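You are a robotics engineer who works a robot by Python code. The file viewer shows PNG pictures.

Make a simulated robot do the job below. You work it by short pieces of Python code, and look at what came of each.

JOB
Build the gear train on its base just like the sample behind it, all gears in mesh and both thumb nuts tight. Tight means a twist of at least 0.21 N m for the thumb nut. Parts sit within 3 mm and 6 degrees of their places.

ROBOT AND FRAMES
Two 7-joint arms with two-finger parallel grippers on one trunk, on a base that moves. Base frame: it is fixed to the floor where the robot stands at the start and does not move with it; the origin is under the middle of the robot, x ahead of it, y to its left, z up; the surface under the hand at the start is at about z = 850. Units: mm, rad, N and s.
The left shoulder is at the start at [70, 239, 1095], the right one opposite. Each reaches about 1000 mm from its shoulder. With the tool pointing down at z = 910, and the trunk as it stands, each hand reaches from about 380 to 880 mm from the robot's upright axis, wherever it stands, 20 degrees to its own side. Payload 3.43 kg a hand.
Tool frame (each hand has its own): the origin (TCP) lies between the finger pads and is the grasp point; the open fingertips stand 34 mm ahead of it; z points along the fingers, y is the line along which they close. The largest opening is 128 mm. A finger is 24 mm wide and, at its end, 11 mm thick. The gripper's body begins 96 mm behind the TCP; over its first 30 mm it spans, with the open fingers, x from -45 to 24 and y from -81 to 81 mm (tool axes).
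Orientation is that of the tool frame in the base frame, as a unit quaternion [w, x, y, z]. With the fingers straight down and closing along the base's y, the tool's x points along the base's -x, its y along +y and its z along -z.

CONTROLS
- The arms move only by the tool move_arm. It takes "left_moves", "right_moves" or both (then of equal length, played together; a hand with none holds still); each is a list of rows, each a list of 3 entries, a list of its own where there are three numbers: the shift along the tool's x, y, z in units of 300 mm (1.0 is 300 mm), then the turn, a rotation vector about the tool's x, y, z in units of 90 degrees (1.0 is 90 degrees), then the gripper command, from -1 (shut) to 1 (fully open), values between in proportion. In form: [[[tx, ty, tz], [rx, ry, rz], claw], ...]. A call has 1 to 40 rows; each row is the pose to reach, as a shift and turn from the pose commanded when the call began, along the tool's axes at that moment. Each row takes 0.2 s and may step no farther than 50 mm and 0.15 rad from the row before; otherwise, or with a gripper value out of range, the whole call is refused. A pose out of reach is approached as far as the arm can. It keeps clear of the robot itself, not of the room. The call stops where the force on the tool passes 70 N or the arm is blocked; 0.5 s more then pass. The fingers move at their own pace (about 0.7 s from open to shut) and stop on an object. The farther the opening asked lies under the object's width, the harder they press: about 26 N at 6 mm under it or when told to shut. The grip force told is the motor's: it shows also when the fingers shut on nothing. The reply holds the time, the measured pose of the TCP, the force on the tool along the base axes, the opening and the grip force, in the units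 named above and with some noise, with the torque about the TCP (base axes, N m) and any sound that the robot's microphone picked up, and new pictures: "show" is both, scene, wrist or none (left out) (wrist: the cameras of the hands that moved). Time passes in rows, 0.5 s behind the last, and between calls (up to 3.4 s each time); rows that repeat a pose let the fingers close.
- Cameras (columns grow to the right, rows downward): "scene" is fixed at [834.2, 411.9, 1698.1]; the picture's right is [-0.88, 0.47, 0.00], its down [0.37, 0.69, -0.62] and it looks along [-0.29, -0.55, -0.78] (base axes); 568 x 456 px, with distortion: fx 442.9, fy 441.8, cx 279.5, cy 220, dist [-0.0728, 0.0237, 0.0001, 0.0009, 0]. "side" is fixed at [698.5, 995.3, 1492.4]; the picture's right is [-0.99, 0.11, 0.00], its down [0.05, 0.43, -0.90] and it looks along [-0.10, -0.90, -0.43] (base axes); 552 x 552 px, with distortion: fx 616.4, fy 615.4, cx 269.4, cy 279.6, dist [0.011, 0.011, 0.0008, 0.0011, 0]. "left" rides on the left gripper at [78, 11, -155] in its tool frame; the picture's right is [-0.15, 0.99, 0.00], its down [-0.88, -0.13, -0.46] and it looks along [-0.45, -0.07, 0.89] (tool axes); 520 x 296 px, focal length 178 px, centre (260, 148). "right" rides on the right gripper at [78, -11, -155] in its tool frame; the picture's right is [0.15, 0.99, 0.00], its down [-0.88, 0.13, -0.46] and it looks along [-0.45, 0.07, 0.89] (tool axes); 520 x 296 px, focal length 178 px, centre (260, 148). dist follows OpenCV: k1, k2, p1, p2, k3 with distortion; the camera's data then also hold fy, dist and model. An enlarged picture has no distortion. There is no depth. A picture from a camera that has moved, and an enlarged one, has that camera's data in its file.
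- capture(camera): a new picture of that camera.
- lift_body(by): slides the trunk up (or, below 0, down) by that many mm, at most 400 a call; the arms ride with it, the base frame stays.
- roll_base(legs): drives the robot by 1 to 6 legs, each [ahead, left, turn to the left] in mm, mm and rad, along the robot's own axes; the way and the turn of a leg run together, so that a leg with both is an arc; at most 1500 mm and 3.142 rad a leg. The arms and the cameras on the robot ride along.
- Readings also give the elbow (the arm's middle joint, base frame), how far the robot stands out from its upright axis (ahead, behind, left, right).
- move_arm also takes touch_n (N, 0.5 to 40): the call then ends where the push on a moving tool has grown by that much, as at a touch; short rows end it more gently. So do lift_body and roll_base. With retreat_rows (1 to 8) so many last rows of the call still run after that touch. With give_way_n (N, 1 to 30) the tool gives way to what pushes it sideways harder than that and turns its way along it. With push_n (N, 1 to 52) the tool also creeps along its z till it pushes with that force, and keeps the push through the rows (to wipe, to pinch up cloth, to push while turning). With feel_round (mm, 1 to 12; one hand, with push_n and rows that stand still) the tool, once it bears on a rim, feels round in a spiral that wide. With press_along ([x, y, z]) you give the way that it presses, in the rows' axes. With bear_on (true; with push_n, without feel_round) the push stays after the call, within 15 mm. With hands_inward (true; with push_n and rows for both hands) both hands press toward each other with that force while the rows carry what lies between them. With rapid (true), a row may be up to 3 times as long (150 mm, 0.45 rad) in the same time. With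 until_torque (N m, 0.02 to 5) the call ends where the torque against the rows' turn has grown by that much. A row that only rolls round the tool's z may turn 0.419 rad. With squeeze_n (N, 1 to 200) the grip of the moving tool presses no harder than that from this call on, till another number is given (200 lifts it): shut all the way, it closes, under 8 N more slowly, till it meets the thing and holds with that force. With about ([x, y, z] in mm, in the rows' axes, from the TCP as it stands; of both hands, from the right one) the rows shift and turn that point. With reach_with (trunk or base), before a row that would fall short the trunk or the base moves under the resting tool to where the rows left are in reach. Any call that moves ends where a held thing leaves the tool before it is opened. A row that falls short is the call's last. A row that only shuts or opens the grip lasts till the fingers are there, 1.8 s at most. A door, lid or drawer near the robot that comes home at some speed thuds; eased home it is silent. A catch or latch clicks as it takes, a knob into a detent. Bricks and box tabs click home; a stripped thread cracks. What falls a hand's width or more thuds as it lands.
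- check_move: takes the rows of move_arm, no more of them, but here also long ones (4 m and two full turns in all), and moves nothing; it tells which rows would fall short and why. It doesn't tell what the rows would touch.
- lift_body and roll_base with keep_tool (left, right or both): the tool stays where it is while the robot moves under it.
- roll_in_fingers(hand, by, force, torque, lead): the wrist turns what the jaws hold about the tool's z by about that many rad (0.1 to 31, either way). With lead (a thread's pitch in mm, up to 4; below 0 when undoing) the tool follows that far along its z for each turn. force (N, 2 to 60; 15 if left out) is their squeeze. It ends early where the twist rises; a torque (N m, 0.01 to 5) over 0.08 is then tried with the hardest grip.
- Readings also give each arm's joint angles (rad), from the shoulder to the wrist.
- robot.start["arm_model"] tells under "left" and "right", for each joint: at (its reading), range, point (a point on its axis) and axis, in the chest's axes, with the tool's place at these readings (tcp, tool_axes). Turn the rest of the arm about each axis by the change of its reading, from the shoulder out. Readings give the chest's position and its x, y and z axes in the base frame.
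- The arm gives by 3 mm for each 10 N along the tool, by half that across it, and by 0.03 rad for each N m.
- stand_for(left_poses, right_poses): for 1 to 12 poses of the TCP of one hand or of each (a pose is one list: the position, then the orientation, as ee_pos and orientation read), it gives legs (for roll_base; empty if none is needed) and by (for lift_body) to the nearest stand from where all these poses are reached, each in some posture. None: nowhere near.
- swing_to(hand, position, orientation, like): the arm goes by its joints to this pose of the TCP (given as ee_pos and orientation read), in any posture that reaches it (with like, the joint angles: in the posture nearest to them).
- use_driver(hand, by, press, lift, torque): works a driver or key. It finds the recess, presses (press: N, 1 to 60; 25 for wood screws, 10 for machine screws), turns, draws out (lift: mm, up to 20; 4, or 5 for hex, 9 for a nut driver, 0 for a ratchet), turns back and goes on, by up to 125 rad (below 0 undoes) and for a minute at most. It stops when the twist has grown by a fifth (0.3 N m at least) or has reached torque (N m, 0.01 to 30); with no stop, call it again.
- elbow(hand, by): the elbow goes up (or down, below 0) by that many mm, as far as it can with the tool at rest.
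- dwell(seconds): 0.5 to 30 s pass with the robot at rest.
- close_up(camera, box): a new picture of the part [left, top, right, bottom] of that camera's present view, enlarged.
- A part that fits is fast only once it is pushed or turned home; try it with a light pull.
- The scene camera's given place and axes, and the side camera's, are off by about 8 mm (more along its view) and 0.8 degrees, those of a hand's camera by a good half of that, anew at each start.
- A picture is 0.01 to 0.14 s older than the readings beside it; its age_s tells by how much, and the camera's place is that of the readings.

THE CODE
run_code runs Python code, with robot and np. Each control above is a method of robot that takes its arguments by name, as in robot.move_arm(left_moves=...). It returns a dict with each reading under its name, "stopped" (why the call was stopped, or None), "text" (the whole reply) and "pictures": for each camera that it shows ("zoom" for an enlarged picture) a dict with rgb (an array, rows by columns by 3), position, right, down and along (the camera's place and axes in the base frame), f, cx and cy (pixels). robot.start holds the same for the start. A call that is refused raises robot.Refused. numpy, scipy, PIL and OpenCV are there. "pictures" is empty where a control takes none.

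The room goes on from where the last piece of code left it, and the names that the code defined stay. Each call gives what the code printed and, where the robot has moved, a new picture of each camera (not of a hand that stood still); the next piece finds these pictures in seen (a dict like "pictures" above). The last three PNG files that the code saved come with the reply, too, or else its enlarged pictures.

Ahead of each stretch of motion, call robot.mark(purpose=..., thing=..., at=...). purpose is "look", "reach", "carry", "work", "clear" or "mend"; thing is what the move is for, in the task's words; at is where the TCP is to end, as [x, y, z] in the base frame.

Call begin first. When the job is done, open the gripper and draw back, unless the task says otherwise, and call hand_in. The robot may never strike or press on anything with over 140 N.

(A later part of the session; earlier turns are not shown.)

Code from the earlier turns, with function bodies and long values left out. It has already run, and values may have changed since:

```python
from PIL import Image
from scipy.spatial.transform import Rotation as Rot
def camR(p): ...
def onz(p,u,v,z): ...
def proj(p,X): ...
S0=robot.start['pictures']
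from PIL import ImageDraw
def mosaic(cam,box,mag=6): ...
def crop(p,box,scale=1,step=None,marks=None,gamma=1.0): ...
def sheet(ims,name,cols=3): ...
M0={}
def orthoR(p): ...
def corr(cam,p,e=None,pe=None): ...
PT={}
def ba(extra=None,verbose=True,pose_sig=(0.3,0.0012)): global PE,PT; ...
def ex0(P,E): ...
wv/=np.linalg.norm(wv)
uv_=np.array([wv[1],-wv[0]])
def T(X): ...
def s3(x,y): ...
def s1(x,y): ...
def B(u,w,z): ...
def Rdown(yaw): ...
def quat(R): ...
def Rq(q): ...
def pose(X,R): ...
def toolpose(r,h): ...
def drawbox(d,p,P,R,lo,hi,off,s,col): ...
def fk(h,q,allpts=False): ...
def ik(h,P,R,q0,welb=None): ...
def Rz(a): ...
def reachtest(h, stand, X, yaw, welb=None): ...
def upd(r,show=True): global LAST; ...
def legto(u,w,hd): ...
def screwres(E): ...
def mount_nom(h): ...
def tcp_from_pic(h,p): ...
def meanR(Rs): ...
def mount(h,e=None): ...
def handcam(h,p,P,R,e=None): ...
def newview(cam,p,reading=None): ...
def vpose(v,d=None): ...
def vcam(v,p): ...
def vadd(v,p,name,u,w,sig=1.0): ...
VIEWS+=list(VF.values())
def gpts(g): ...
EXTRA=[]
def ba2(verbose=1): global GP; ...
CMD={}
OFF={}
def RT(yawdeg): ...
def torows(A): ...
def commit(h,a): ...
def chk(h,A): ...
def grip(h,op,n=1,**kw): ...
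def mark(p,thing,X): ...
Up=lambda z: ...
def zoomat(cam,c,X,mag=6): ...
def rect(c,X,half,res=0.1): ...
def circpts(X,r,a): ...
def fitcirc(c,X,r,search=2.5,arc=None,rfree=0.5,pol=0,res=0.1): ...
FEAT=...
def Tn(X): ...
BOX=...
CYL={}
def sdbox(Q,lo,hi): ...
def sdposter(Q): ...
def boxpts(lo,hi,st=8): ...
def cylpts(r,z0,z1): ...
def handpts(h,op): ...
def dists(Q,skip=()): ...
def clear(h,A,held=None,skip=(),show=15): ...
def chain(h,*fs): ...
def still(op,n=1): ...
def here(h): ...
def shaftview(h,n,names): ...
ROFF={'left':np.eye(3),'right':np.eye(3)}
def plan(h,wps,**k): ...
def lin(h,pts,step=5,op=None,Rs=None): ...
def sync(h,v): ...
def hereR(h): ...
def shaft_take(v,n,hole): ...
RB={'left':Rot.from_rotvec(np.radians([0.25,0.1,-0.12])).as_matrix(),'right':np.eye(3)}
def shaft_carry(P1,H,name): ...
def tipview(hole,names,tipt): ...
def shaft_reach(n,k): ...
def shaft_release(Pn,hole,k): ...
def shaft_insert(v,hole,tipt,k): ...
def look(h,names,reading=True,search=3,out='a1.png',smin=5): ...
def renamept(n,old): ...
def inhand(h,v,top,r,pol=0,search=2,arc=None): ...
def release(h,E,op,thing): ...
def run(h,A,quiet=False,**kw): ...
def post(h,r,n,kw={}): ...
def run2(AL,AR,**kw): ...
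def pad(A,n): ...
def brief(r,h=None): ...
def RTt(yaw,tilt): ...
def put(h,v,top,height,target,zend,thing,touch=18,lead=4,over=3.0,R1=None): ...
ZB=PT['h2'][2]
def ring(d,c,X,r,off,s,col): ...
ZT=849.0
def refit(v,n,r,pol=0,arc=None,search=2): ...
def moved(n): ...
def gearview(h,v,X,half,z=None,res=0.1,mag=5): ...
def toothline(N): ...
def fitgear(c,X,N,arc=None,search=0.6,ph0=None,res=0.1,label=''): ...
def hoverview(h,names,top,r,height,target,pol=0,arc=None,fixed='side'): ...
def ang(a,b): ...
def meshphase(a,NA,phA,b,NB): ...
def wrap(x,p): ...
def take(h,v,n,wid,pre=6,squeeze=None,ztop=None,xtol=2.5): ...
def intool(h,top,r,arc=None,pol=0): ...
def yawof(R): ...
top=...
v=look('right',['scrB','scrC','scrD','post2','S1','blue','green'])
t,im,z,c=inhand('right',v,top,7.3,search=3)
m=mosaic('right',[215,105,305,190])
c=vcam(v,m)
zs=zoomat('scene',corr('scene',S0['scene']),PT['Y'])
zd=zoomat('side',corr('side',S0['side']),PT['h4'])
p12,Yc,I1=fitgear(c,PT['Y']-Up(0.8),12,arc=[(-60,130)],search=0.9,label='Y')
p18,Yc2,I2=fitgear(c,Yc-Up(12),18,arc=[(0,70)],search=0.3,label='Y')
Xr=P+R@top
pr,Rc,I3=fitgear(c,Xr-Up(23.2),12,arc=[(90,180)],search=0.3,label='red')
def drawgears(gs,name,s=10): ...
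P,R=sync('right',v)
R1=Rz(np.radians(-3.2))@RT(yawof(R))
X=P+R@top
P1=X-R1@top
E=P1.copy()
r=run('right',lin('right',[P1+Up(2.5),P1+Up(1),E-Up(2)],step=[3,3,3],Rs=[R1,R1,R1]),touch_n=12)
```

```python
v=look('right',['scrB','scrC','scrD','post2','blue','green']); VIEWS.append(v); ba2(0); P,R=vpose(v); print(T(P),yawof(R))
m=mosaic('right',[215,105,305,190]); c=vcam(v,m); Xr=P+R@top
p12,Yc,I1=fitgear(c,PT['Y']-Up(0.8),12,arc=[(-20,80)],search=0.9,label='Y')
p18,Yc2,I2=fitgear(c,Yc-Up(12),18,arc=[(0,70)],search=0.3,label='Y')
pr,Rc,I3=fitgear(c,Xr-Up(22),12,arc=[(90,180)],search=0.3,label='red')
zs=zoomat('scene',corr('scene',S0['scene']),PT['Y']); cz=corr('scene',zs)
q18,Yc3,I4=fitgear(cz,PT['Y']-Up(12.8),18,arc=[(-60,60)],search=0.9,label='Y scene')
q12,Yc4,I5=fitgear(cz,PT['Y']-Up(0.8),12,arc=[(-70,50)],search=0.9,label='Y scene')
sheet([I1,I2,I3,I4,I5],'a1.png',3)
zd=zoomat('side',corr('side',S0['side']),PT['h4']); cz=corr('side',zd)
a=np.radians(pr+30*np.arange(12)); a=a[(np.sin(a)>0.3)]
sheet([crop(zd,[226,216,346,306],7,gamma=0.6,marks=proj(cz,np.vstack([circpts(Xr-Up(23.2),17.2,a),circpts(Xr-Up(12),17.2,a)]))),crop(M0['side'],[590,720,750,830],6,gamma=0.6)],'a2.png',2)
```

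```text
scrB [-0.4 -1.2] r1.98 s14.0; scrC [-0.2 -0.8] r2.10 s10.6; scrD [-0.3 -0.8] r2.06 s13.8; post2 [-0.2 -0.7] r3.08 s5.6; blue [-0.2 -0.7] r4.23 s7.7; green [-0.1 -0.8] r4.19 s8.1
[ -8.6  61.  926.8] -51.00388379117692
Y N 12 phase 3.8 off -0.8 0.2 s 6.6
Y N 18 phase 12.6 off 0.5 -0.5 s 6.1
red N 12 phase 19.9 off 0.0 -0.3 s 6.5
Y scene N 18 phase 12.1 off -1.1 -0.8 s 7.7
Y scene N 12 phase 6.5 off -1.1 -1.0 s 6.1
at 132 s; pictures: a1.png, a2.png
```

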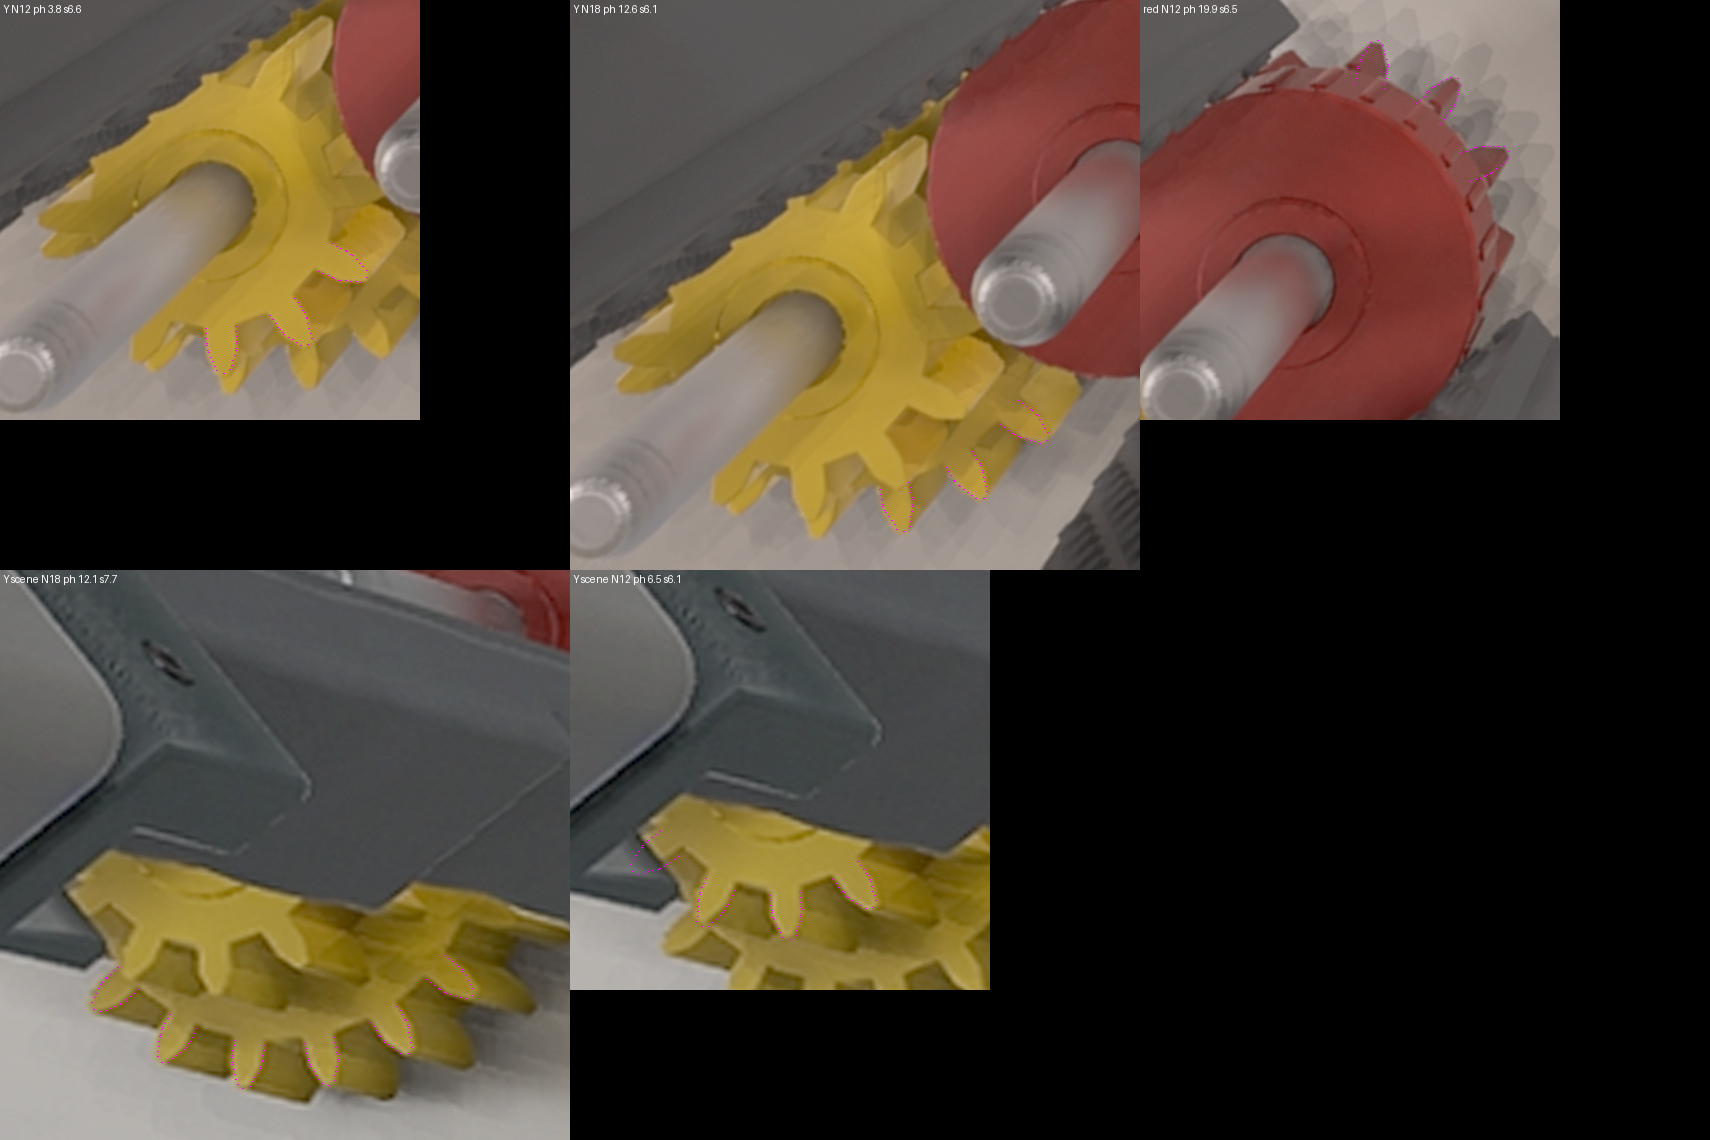

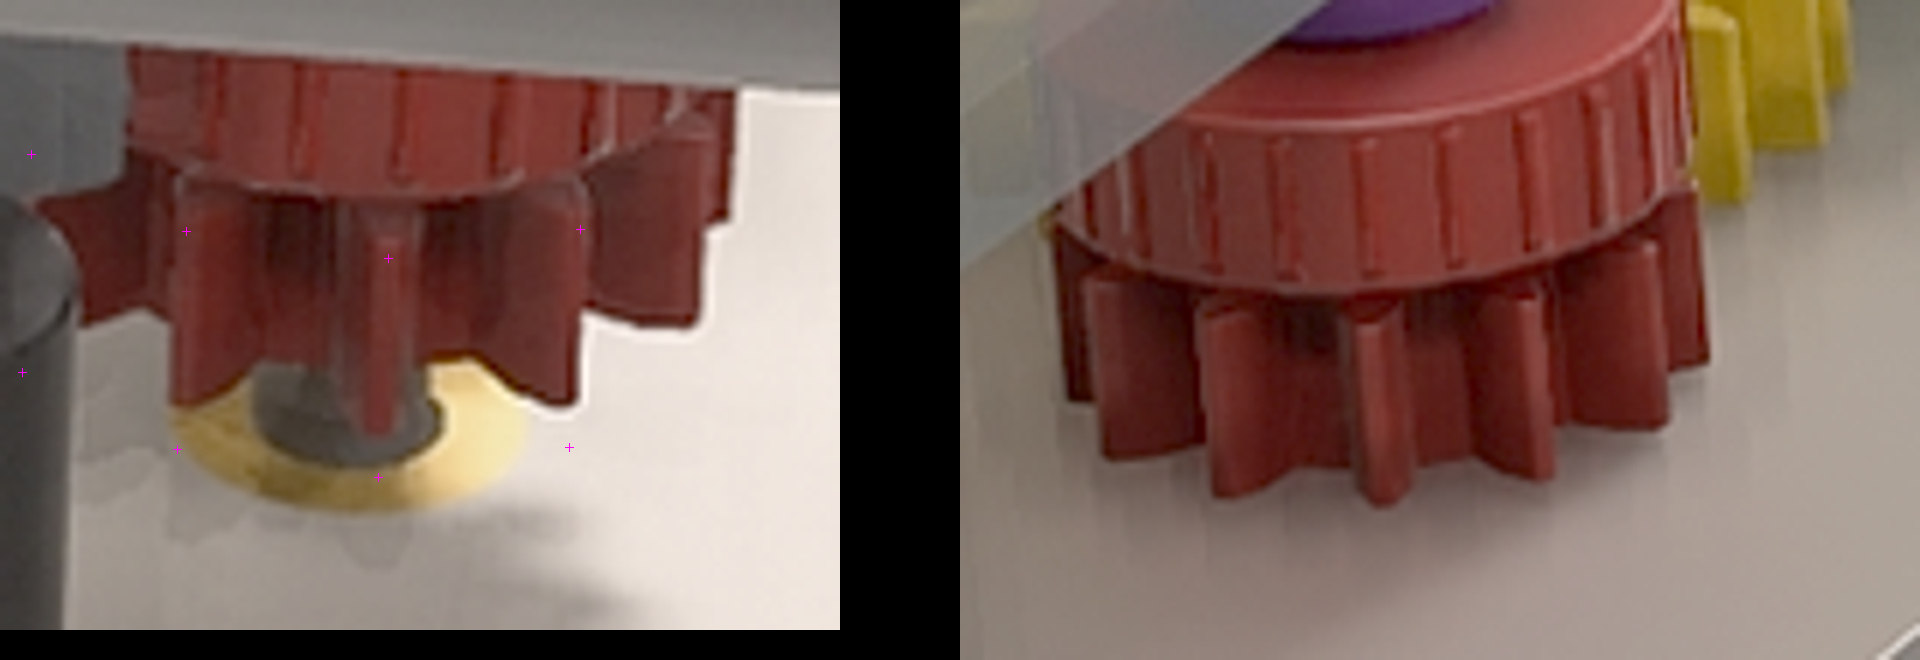

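```python
P,R=sync('right',v); top2=top-[0,0,1.8]
away=np.r_[-0.6*uv_+0.8*wv,0]*1.8; R1=Rz(np.radians(-0.5))@RT(yawof(R))
P1=P+away; E=P1.copy(); E[2]=ZB+24+top2[2]
mark('work','ease the red gear into mesh',E)
r=run('right',lin('right',[P1+Up(3.5),P1+Up(2),E-Up(2)],step=[4,2,3],Rs=[R1,R1,R1]),touch_n=8)
print(r['right_ee_pos'][2]-E[2])
```

```text
pose [ -8.6  61.  926.8] OFF [-1.  -0.3  2. ] ROFF [ 0.01  0.37 -0.11]
t 133.9 right T [-10.9  61.8 917.2] yaw -51.5 tilt [0.14 0.09] F [0.3, -0.2, 0.1] M [0.0, -0.05, 0.02] w 31.9 g 25.6 
    q [1.791, 0.099, -1.593, 2.133, -1.391, 1.454, -0.234] elb [  99.4 -256.6 1190.2]
  >> ["stopped in row 7 (right hand): the force on the tool changed by as much as was asked; the commanded pose now lies on the row's line, as far along as the tool got"]
   rows 7 meas-expected [0. 0. 0.] rot [ 0.03  0.21 -0.1 ]
0.6098390553446507
at 134 s; pictures: scene, right, side
```

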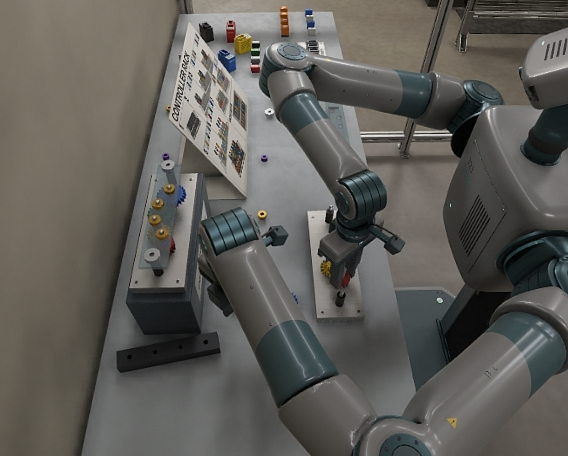

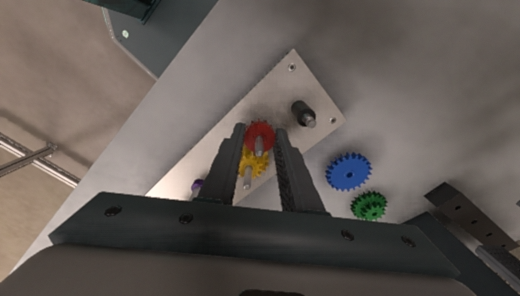

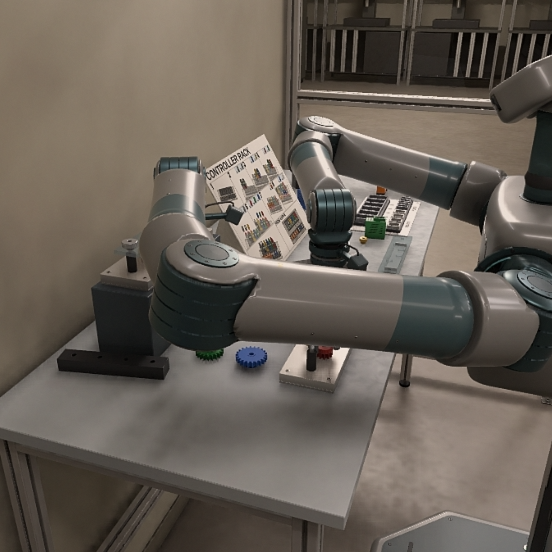

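```python
r=release('right',here('right'),44,'red gear'); moved('S4'); moved('S3')
v=look('right',['scrB','scrC','scrD','post2','S3','S4','blue','green']); VIEWS.append(v); ba2(0); P,R=sync('right',v); ROFF['right']=RB['right']
def topxy(v,n,z):
    c=vcam(v,v['z'][n]); u,w,_=v['obs'][n]; return onz(c,u*c['f']+c['cx'],w*c['f']+c['cy'],z)
ZS=ZB+57.8
for n,hn in(('S3','h3'),('S4','h4')):
    if n in v['obs']: PT[n]=topxy(v,n,ZS); print(n,T(PT[n])-T(PT[hn]))
PT['Rd']=np.array([*PT['h4'][:2],ZB+24]); CYL['Rd']=17.3
m=mosaic('right',[215,105,305,190]); c=vcam(v,m)
p12,Yc,I1=fitgear(c,PT['Y']-Up(1),12,arc=[(-50,80)],search=0.9,label='Y')
Y_,rr,s,I2=fitcirc(c,PT['Rd']-Up(1),16.8,2,arc=[(60,200)],rfree=0.2); print('red rim',T(Y_)-T(PT['Rd']),rr,s)
zd=zoomat('side',corr('side',S0['side']),PT['h4'])
sheet([I1,I2,crop(zd,[206,196,346,316],3.5,gamma=0.6)],'a2.png',3)
R3=RT(-60); G=PT['pu3'].copy(); G[2]=ZT+34+2.5; Pn=here('right')
A=plan('right',[(Pn+Up(72),hereR('right'),44,22),(G+Up(95),R3,32,45),(G,R3,32)],vend=7)
clear('right',A,show=25)
```

```text
t 134.6 right T [-11.1  61.7 917.5] yaw -51.5 tilt [0.14 0.09] F [-0.2, 0.0, -0.4] M [0.0, -0.04, 0.0] w 44.1 g 0.0 
    q [1.791, 0.098, -1.593, 2.133, -1.391, 1.456, -0.234] elb [  98.9 -254.2 1188.4]
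   rows 1 meas-expected [-0.2 -0.1  0.3] rot [ 0.03  0.21 -0.1 ]
scrB [-2.7  3.1] r1.46 s5.1; scrC [-0.4 -1.1] r2.10 s9.6; scrD [-0.4 -1.1] r2.06 s14.4; post2 [-0.3 -1. ] r3.04 s5.7; S3 [-0.3 -2.5] r2.49 s6.7; S4 [ 0.1 -0.4] r2.93 s6.4; blue [-0.5 -1. ] r4.23 s8.1; green [-0.7 -1.1] r4.15 s7.8
pose [ -9.7  61.2 918.4] OFF [-0.2 -1.4  3.3] ROFF [-0.09  0.31  0.01]
S3 [ 0.8 -1.7 56.1]
S4 [ 1.2 -0.4 56.2]
Y N 12 phase 4.6 off 0.4 -1.0 s 6.4
red rim [-2.2  1.5 -1. ] 16.88 5.639312
clear 18 {'table': (3.0, 18), 'Rd': (4.7, 0.3), 'Yb': (7.5, 0.0), 'pu3': (7.5, 18), 'Y': (13.7, 0.7), 'SL2': (13.7, 1.4), 'base': (15.9, 0.0), 'post2': (15.9, 0.0), 'S4': (17.0, 2.4), 'poster': (18.9, 18)} | every row is in reach
at 135 s; pictures: scene, right, side, a1.png, a2.png
```

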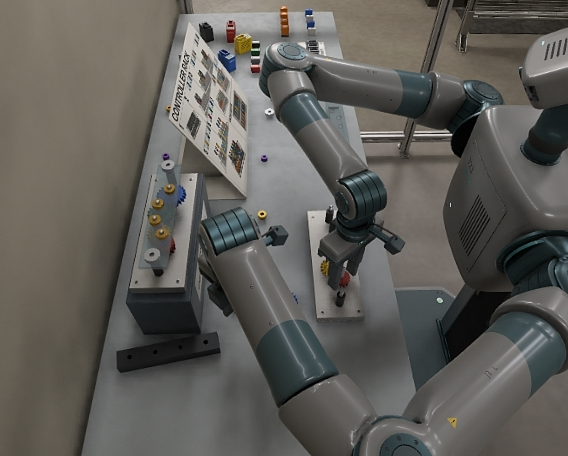

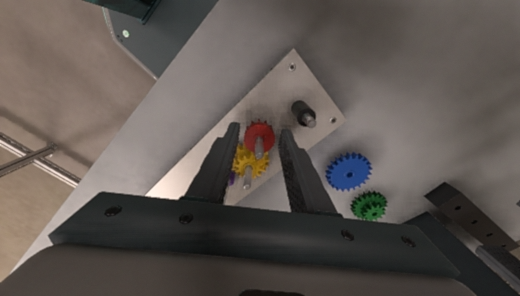

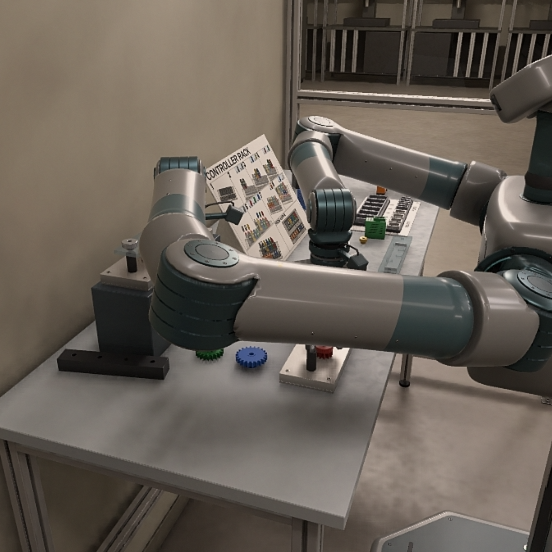

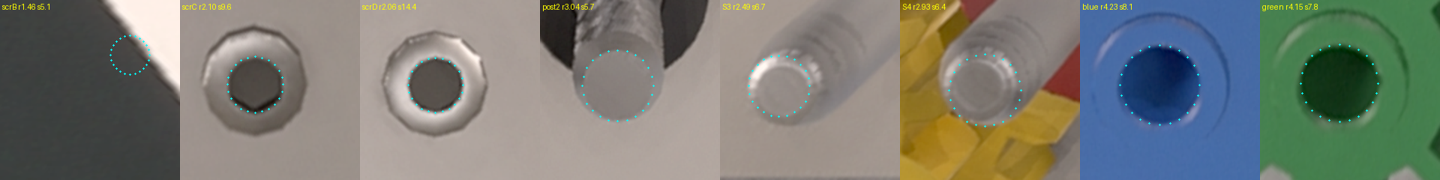

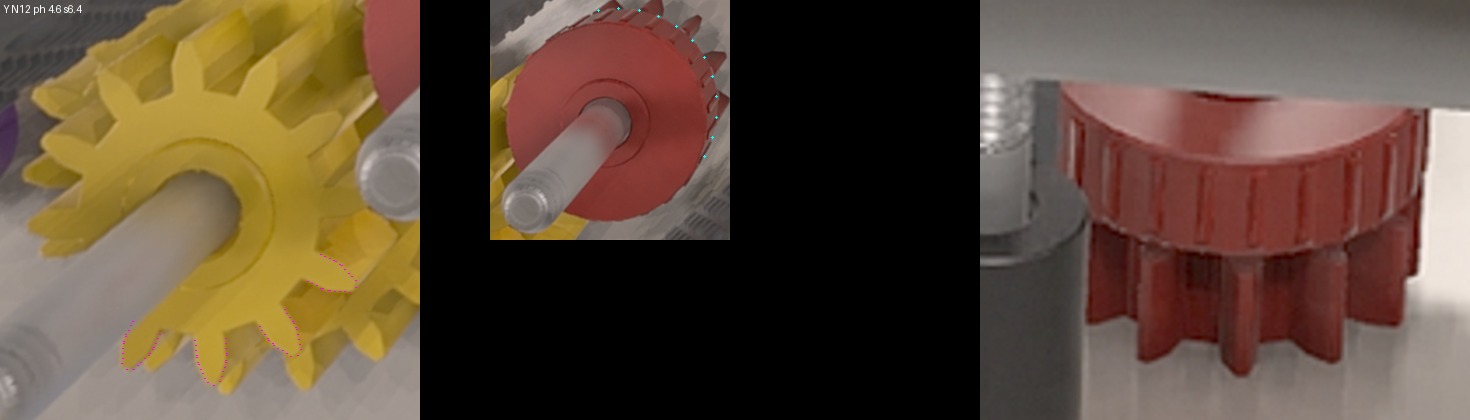

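```python
v['obs'].pop('scrB')
def resid(vv):
    out={}
    q=vcam(vv,vv.get('pic',dict())) 
    for n,(x,y,s) in vv['obs'].items():
        if sum(n in a['obs'] for a in VIEWS)<2: continue
        C=camR(q)@(PT[n]-q['position']); out[n]=np.hypot(C[0]/C[2]-x,C[1]/C[2]-y)/s
    return out
def prune(th=4.5):
    for i,vv in enumerate(VIEWS):
        for n,e in resid(vv).items():
            if e>th: print('prune',i,vv['cam'],n,round(e,1)); vv['obs'].pop(n)
ba2(0); prune(); sdv=ba2(1)
ZB=np.mean([PT['h%d'%k][2] for k in range(1,5)]); ZS=ZB+57.8; print(ZB,T(PT['pu3']))
for n,hn in(('S3','h3'),('S4','h4')):
    PT[n]=topxy(v,n,ZS); print(n,T(PT[n])-T(PT[hn]))
P,R=sync('right',v); ROFF['right']=RB['right']
```

```text
cost 401.5 GP [  23.86   53.1    29.12 -106.23   11.74   64.94   33.52]
scene [ -0.85  -3.83 -13.09] [-0.03 -0.32 -0.65] sd [0.85 0.79 0.74] [0.04 0.05 0.03]
side [-1.44  1.79 -3.39] [-0.1   0.24 -0.07] sd [0.66 0.96 0.65] [0.03 0.03 0.03]
left [ 1.03 -0.97  2.28] [-0.12 -0.03 -0.14] sd [0.08 0.33 0.75] [0.04 0.02 0.02]
right [-0.24 -0.66  4.99] [ 0.36  0.17 -0.06] sd [0.08 0.33 0.75] [0.04 0.03 0.02]
  left 23 rms 0.92 [('post1', [-3.3, 0.4])] [-0.46  0.24  0.29] [0.5 2.2 0.9]
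  right 5 rms 0.13 [] [0.65 0.72 0.14] [ 0.2 -0.6  0.3]
870.6712408169644 [ 155.  -348.   862.2]
S3 [-0.6 -0.4 57.8]
S4 [ 0.3  0.4 57.8]
pose [ -9.8  61.2 918.1] OFF [-0.3 -1.4  2.9] ROFF [ 0.05  0.18 -0.09]
at 135 s; pictures: none, as the robot has not moved
```

```python
EXTRA.append((['h1','h2','h3','h4'],lambda X:(X[:,2].mean()-869.8)/0.15))
sdv=ba2(1)
for i,vv in enumerate(VIEWS):
    if 'P0' in vv:
        P,R=vpose(vv); rs=resid(vv); d=vv['d']; print(i,vv['cam'],T(P),'yaw %.0f'%yawof(R),'d',np.r_[d[:2]@uv_,d[:2]@wv,d[2]].round(1),(d[3:]*1000).round(1),'diff',np.r_[vv['diff'][0][:2]@uv_,vv['diff'][0][:2]@wv,vv['diff'][0][2]].round(1),len(rs),'%.1f'%max(rs.values()))
```

```text
cost 402.6 GP [  23.84   52.98   29.06 -105.52   11.72   64.82   33.97]
scene [ -0.96  -3.33 -12.5 ] [-0.03 -0.32 -0.65] sd [0.85 0.64 0.49] [0.04 0.05 0.03]
side [-1.55  2.53 -3.06] [-0.1   0.24 -0.07] sd [0.66 0.66 0.58] [0.03 0.03 0.03]
left [ 1.03 -1.22  3.06] [-0.12 -0.03 -0.14] sd [0.08 0.21 0.22] [0.04 0.02 0.02]
right [-0.24 -0.92  5.76] [ 0.36  0.17 -0.06] sd [0.08 0.22 0.21] [0.04 0.03 0.02]
  left 23 rms 0.92 [('post1', [-3.3, 0.4])] [-0.45  0.25  0.29] [0.5 2.2 0.9]
  right 5 rms 0.13 [] [0.68 0.76 0.14] [ 0.2 -0.5  0.3]
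2 left [ -17.8  255.1 1107.2] yaw 26 d [ 0.4 -0.1  0.7] [-0.1 -1.2 -0.7] diff [ 1.3  1.  -0.6] 23 1.6
3 right [  84.9 -124.1 1052. ] yaw 25 d [0.4 0.6 0.5] [ 0.3 -1.4 -1. ] diff [-0.   0.5  1.4] 22 3.0
4 left [ 180.   210.6 1107.6] yaw -1 d [-0.5  0.   0.3] [0.5 2.2 0.9] diff [ 0.5  0.9 -0.7] 23 3.3
5 right [ 104.6 -175.2 1051.9] yaw -1 d [0.3 0.7 0.1] [ 0.1 -1.1 -1.2] diff [0.  0.7 2.7] 27 2.5
6 left [275.5 194.4 933.9] yaw 0 d [-0.2 -0.6 -0.3] [0.4 0.5 0.3] diff [ 1.5 -0.5  0.1] 5 0.7
7 left [ -8.7 -55.  964.3] yaw 0 d [ 0.  -0.   0.1] [ 0.8 -1.3 -0.7] diff [ 0.1 -0.7  0.7] 11 0.9
8 left [326.8 205.7 934.3] yaw -0 d [-0.1  0.2  0. ] [-1.   0.5  0.9] diff [ 0.8  0.5 -0.7] 4 0.6
9 left [ 10.4 -14.  964.6] yaw -0 d [-0.1 -0.5 -0.5] [-0.7  0.5  0.3] diff [-0.1  1.5  1.1] 7 0.4
10 left [ 10.5 -13.1 934.3] yaw -0 d [0.1 0.1 0. ] [0.3 0.4 0.8] diff [ 0.   0.9 -1.6] 8 0.6
11 left [375.6 211.3 935.4] yaw -0 d [-0.1  0.6 -0.2] [0.7 1.3 0.5] diff [ 0.3  0.8 -0. ] 3 1.0
12 left [  9.6  26.4 965.4] yaw -0 d [ 0.1 -0.7 -0.2] [-0.3  0.5 -0.1] diff [1.2 0.3 1.4] 8 0.4
13 left [425.3 222.7 937.4] yaw -0 d [ 0.4 -0.6 -0.7] [0.  0.1 0.2] diff [ 0.5 -0.  -0.5] 2 0.9
14 left [ -8.1  59.6 963.7] yaw -0 d [-0.3 -0.6  0.3] [-0.7  0.6 -0.1] diff [ 3.2  0.4 -1.3] 6 0.5
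15 left [ -5.7  58.3 937.4] yaw -0 d [-0.1 -0.1 -0.5] [0.2 0.7 0.5] diff [ 1.2  1.5 -1.1] 8 2.3
16 left [239.4  23.5 905.1] yaw -0 d [-0.3  0.1  0.2] [ 0.2  0.7 -0.7] diff [1.4 1.  0.4] 5 1.2
17 left [160.   53.9 904.9] yaw -0 d [ 0.8 -0.9  0.5] [-0.6 -0.7 -0.7] diff [1.9 0.4 0. ] 5 1.5
18 left [  1.2 111.8 990.2] yaw -0 d [-0.2  0.1 -0.2] [ 1.3  0.2 -0.4] diff [-0.2  0.9 -0.3] 10 1.1
19 left [  1.1 114.  980.1] yaw -0 d [-1.  -0.9  0.1] [ 0.6  1.  -1.6] diff [ 0.7  2.  -0.2] 9 1.5
20 left [  2.6 111.6 924.5] yaw -0 d [0.2 0.5 0.1] [ 1.1 -0.4 -0.8] diff [ 1.5  1.2 -0.3] 12 2.0
21 right [  58.9 -410.8  931.7] yaw -45 d [0.4 0.1 0. ] [-0.2 -0.   0.3] diff [-2.  -1.1  0.1] 4 0.4
22 left [263.7 -63.8 901.9] yaw 0 d [ 0.1 -0.3  0.5] [ 0.2 -0.   0.6] diff [ 1.3  0.9 -0.4] 3 0.7
23 left [  -4.9 -112.8  986.7] yaw 0 d [-0.1 -0.2  0.2] [-1.6 -0.6 -0.3] diff [-0.5  0.5 -1. ] 12 2.2
24 left [ 104.1 -124.1  886.1] yaw 0 d [-0.3 -0.7  0.7] [-0.6  0.2  0.2] diff [ 0.7  1.2 -0.9] 7 0.8
25 left [ -7.  -52.8 971.3] yaw 0 d [ 0.1 -0.6  0.1] [-0.5 -1.4 -0.7] diff [1.1 1.4 0.1] 11 2.0
26 left [145.1 -58.3 886.4] yaw 0 d [ 0.3 -0.4  1. ] [-0.9 -0.1 -0.5] diff [ 0.6  0.4 -0.1] 7 1.0
27 left [  9.  -13.2 972.4] yaw 0 d [-0.4 -0.5 -0.1] [-2.5  0.3 -0.4] diff [ 1.8  0.9 -1.6] 9 2.1
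28 left [199.  187.9 986.1] yaw 45 d [-0.8  0.5 -0.1] [ 1.   0.5 -0.7] diff [ 1.5  1.  -0.9] 2 0.5
29 right [  59.  -410.3  932.5] yaw -45 d [-0.1  0.1 -0.3] [-0.   0.4  0.3] diff [-1.  -1.6  0.4] 4 0.4
30 right [  57.6 -410.9  897.5] yaw -41 d [ 0.1 -0.4  0.1] [-0.4  0.2  0.7] diff [-0.5 -2.7  0.2] 4 0.4
31 right [ 10.   27.2 983.3] yaw -41 d [ 0.2  0.4 -0.6] [ 0.8 -0.1 -0.5] diff [ 1.1 -0.3  0.9] 10 0.7
32 right [  6.8  28.1 916.2] yaw -41 d [-0.4  0.6 -0.1] [ 0.5  0.4 -0.3] diff [-0.3 -1.8  0.8] 8 1.1
33 right [  91.5 -300.4  899.4] yaw -60 d [-0.2  1.5 -0.2] [-0.1  0.1  1.5] diff [-0.8 -3.2  0.3] 3 0.6
34 right [  92.1 -300.3  898.7] yaw -60 d [ 0.1 -0.2 -0.2] [-0.5  0.4  0.3] diff [ 0.2 -1.4  0.7] 2 0.3
35 right [ -8.7  60.6 984.7] yaw -48 d [-0.1  1.1 -0.6] [ 0.8 -1.4 -0.9] diff [ 1.1 -4.   1.4] 8 1.5
36 right [ -8.3  60.7 927. ] yaw -48 d [ 0.1 -0.1 -0.6] [-0.1  0.2 -0. ] diff [ 0.8 -2.3  1.7] 6 0.7
37 right [ -8.7  60.9 926.8] yaw -51 d [ 0.2  0.5 -0.2] [ 0.6 -0.7  0.3] diff [ 0.5 -3.5  0.6] 6 0.5
38 right [ -9.8  61.2 918.1] yaw -51 d [0.3 1.  0.1] [ 0.2 -0.5  0.3] diff [ 1.9 -2.8  0.8] 5 0.3
at 135 s; pictures: none, as the robot has not moved
```

```python
ZB=np.mean([PT['h%d'%k][2] for k in range(1,5)]); ZS=ZB+57.8; ZT=ZB-20
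for n,hn in(('S3','h3'),('S4','h4')): PT[n]=topxy(v,n,ZS)
for n,dz in(('Y',24),('Rd',24),('Yb',11),('P1',12),('P2',12),('SL1',36),('SL2',36)): PT[n][2]=ZB+dz
BOX['table']=((-130,-1220,800),(492,408,ZT)); BOX['base']=((-50,-144,ZT),(51,145,ZB))
P,R=sync('right',v); ROFF['right']=RB['right']=Rot.from_rotvec(np.radians([0.1,0.2,-0.1])).as_matrix()
R3=RT(-60); G=PT['pu3'].copy(); G[2]=ZT+34+3; Pn=here('right')
A=plan('right',[(Pn+Up(72),hereR('right'),44,22),(G+Up(95),R3,32,45),(G,R3,32)],vend=7)
clear('right',A,show=25); mark('reach','third purple spacer',G); r=run('right',A)
FEAT['pu3']=(8.9,0)
v=look('right',['pu3','bu1','bu2','nut1','nut2'])
```

```text
pose [ -9.8  61.2 918.1] OFF [-0.2 -1.3  2.9] ROFF [ 0.05  0.18 -0.09]
clear 18 {'table': (2.9, 18), 'Rd': (4.7, 0.3), 'Yb': (7.1, 0.0), 'pu3': (7.4, 18), 'SL2': (13.6, 1.4), 'Y': (13.8, 1.0), 'base': (14.0, 0.0), 'post2': (15.7, 0.0), 'S4': (16.9, 2.4), 'poster': (18.9, 18), 'S3': (24.1, 2.4)} | every row is in reach
t 139.4 right T [ 153.9 -348.7  885.9] yaw -60.2 tilt [ 0.11 -0.03] F [-0.5, -0.2, -0.1] M [0.03, -0.02, 0.01] w 32.3 g 0.0 
    q [1.637, 1.033, -1.59, 1.97, -1.531, 1.59, -1.166] elb [ -76.8 -598.2 1113.3]
   rows 18 meas-expected [-1.3 -0.1 -0.9] rot [ 0.02  0.12 -0.3 ]
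pu3 [-0.3 -0.7] r8.84 s5.7; bu1 outside; bu2 [-2.  3.] r3.91 s3.5; nut1 [-2.   0.5] r4.31 s1.4; nut2 [-3.1  3.2] r4.95 s1.8
at 139 s; pictures: scene, right, side, a1.png
```

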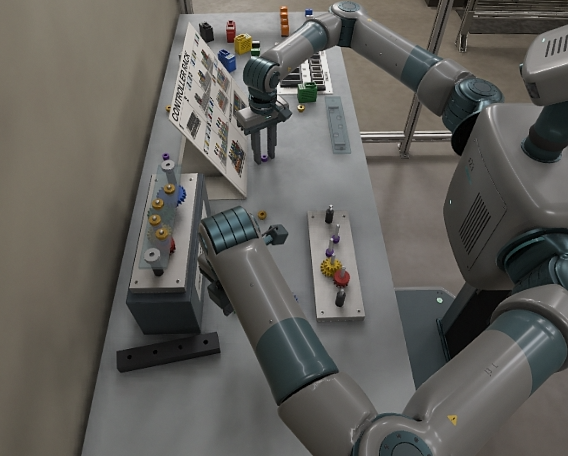

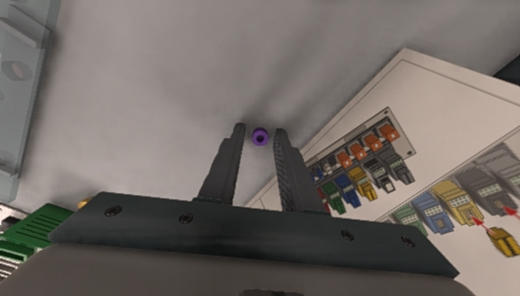

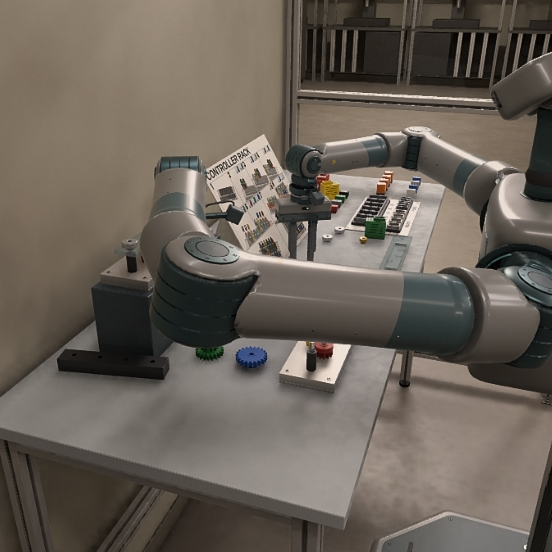

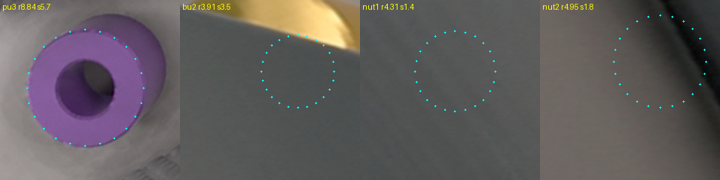

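```python
zs=zoomat('scene',corr('scene',S0['scene']),PT['Y']); cz=corr('scene',zs)
q18,Yc3,I4=fitgear(cz,PT['Y']-Up(13),18,search=0.9,label='Y scene'); q12,Yc4,I5=fitgear(cz,PT['Y']-Up(1),12,search=0.9,label='Y scene')
sheet([I4,I5,crop(zs,[160,80,440,380],1.9,gamma=0.7)],'a3.png',3)
top=take('right',v,'pu3',18)
R4=RT(-50); Pn=here('right'); H=PT['S4']+Up(12+8)-R4@top
A=plan('right',[(Pn+Up(108)-np.r_[10*uv_,0],hereR('right'),0,50),(H+Up(18),R4,0,14),(H,R4,0)],acc=14)
clear('right',A,held=(18,cylpts(9,24,37)),skip=('table',))
mark('carry','third purple spacer to shaft 4',H); r=run('right',A)
v,top=hoverview('right',['scrB','scrC','scrD','post1','post2','S1','S3','blue','green'],top,8.85,12,'S4',arc=[(75,185),(255,365)],fixed='scene')
```

```text
Y scene N 18 phase 12.5 off -0.5 -0.2 s 6.6
Y scene N 12 phase 4.5 off -0.6 -0.3 s 8.5
pose [ 154.6 -348.6  886.3] OFF [-0.9 -1.6  2.4] ROFF [ 0.04  0.12 -0.3 ]
top in tool [ 0.167  0.523 24.964]
t 139.9 right T [ 154.  -349.   885.8] yaw -60.2 tilt [0.03 0.11] F [0.1, 0.4, -0.5] M [-0.02, 0.01, 0.01] w 16.8 g 25.7 
    q [1.637, 1.033, -1.59, 1.97, -1.529, 1.59, -1.168] elb [ -76.8 -598.2 1113.3]
   rows 1 meas-expected [-0.7 -0.2 -0.5] rot [ 0.18  0.12 -0.3 ]
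clear 17 {'S4': (10.1, 17.0)} | every row is in reach
t 144.5 right T [ -8.2  61.7 974.1] yaw -50.2 tilt [0.27 0.18] F [-0.5, -0.5, 0.7] M [0.0, 0.01, 0.04] w 16.8 g 26.1 
    q [1.869, 0.108, -1.504, 2.093, -1.272, 1.508, -0.291] elb [  87.2 -262.6 1224.5]
   rows 17 meas-expected [0.5 1.3 1.5] rot [ 0.14 -0.12 -0.29]
scrB [ 1.  -1.4] r1.98 s13.4; scrC [ 1.4 -0.6] r2.10 s10.8; scrD [ 1.1 -0.6] r2.06 s13.5; post1 [ 2.8 -2.8] r2.56 s1.5; post2 [ 1.4 -0.7] r3.24 s5.9; S1 [ 1.  -1.2] r2.49 s9.8; S3 [0.9 1.2] r2.01 s3.6; blue [ 1.6 -0.7] r4.27 s7.8; green [ 1.9 -0.8] r4.23 s8.3
in hand [-0.1   0.14 24.96] r 8.75 s 6.2
bottom-target [-0.7  1.4  9.4]
at 145 s; pictures: scene, right, side, a3.png, a1.png, a2.png
```

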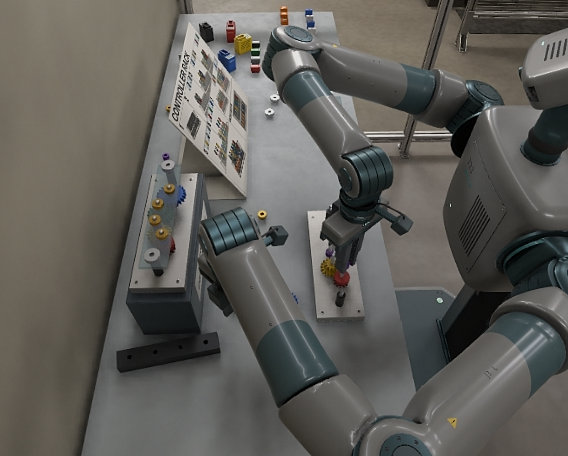

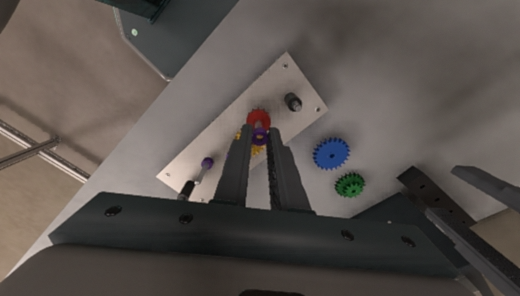

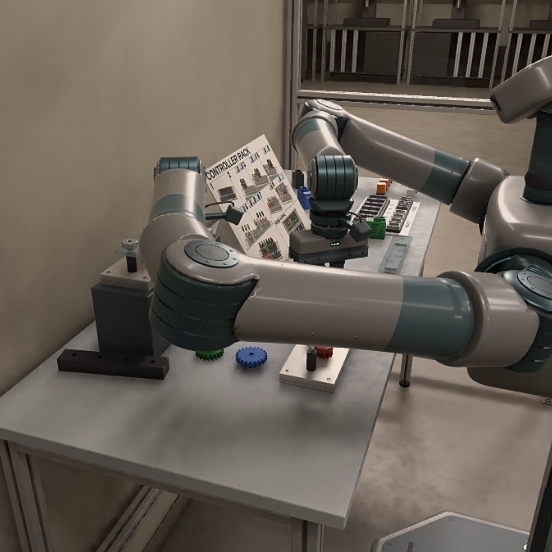

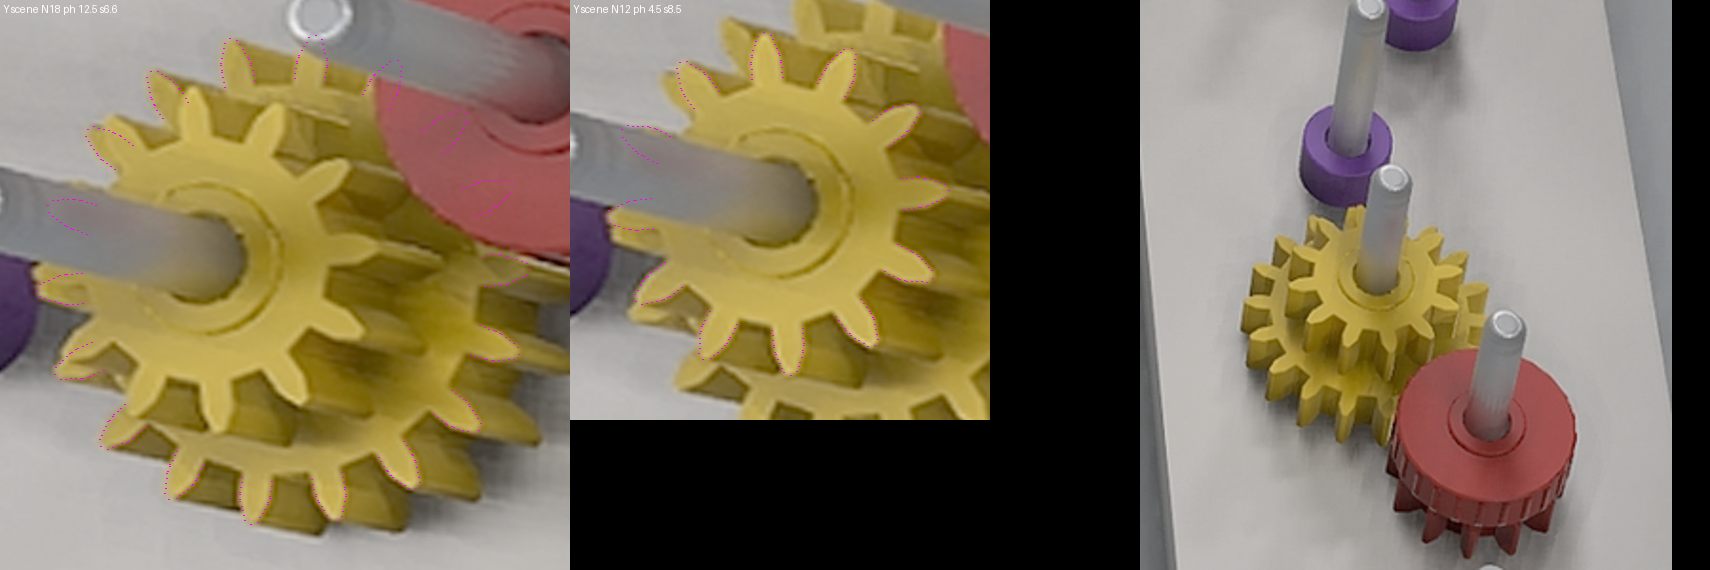

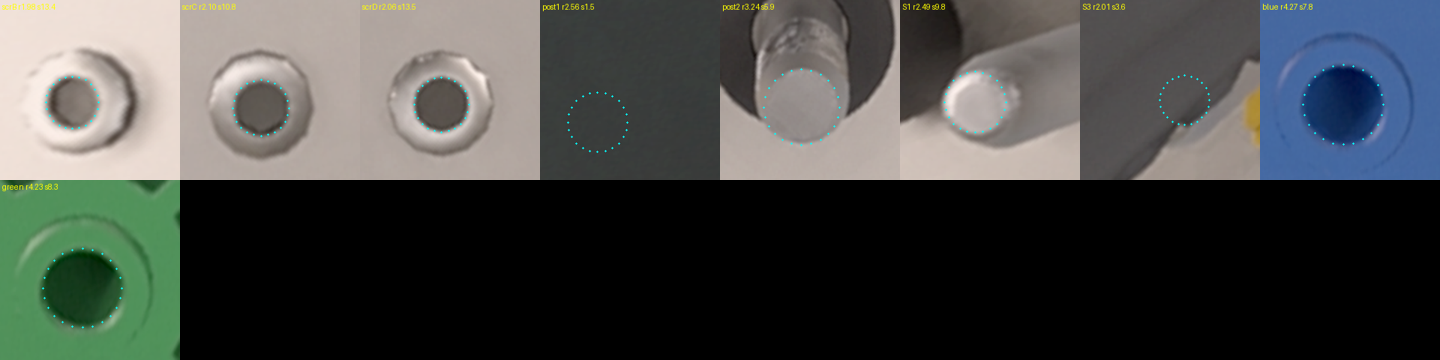

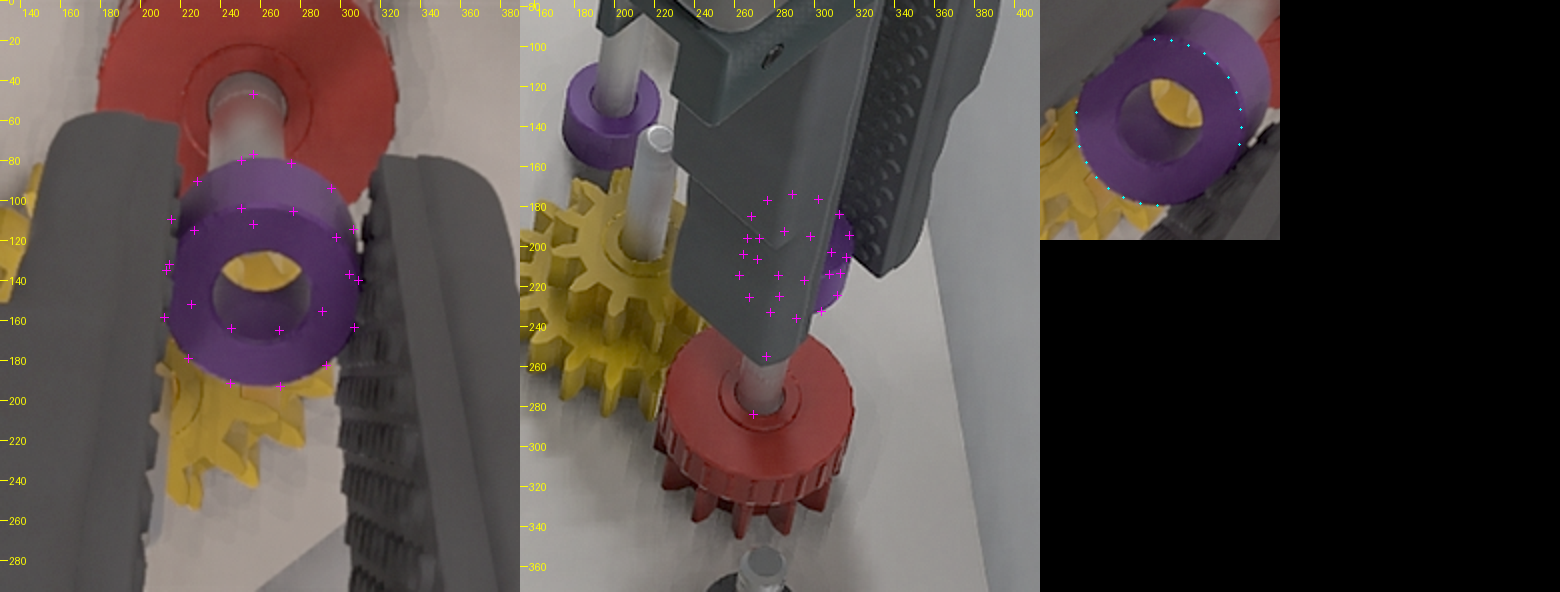

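```python
PT['S4']=np.array([*(PT['h4'][:2]-0.4*uv_),ZS])
E,gap=put('right',v,top,12,'S4',ZB+24,'third purple spacer down shaft 4, onto the red gear',over=2.0,lead=3,touch=14)
if gap<2:
    r=release('right',E,30,'third purple spacer'); moved('S4')
    PT['P4']=np.array([*PT['h4'][:2],ZB+36]); CYL['P4']=9; OFF['right']=(OFF['right']+np.array(r['right_ee_pos'])-CMD['right'][0])/2
    Pn=here('right'); W=B(110,-300,1030)
    A=plan('right',[(Pn+Up(62),R4,30,22),(W,RT(-60),34)])
    clear('right',A); mark('clear','third purple spacer; make room, toward the poster',W); r=run('right',A)
```

```text
pose [ -9.1  61.8 973.9] OFF [-1.2  0.2  3.7] ROFF [ 0.19 -0.04 -0.31]
t 147.1 right T [ -7.4  59.3 929. ] yaw -50.2 tilt [0.14 0.09] F [-1.7, 1.2, 4.6] M [0.03, 0.15, 0.0] w 16.8 g 26.4 
    q [1.801, 0.108, -1.569, 2.124, -1.367, 1.473, -0.271] elb [  97.  -260.1 1191.2]
   rows 11 meas-expected [ 1.3 -1.4  0.2] rot [ 0.12  0.04 -0.3 ]
above its seat by -1.8
t 148.0 right T [ -7.   60.5 929.6] yaw -50.2 tilt [0. 0.] F [-0.6, 0.0, -0.5] M [0.0, 0.0, -0.02] w 29.9 g 0.1 
    q [1.801, 0.106, -1.567, 2.121, -1.365, 1.477, -0.272] elb [  99.2 -259.8 1193.9]
   rows 2 meas-expected [ 2.1 -0.5 -1.2] rot [ 0.1  0.2 -0.3]
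clear 14 {'Rd': (2.3, 0.0), 'P4': (5.5, 1.0), 'Y': (8.8, 0.0), 'S4': (10.2, 0.0)} | every row is in reach
t 152.1 right T [ 108.9 -300.7 1028. ] yaw -60.1 tilt [0.36 0.01] F [-0.2, 0.0, -0.1] M [-0.01, -0.03, -0.02] w 32.9 g 0.2 
    q [1.864, 0.963, -1.452, 2.044, -1.258, 1.803, -0.976] elb [ -68.5 -580.6 1176.3]
   rows 14 meas-expected [-1.3 -0.1 -2. ] rot [-0.05 -0.13 -0.22]
at 152 s; pictures: scene, right, side
```

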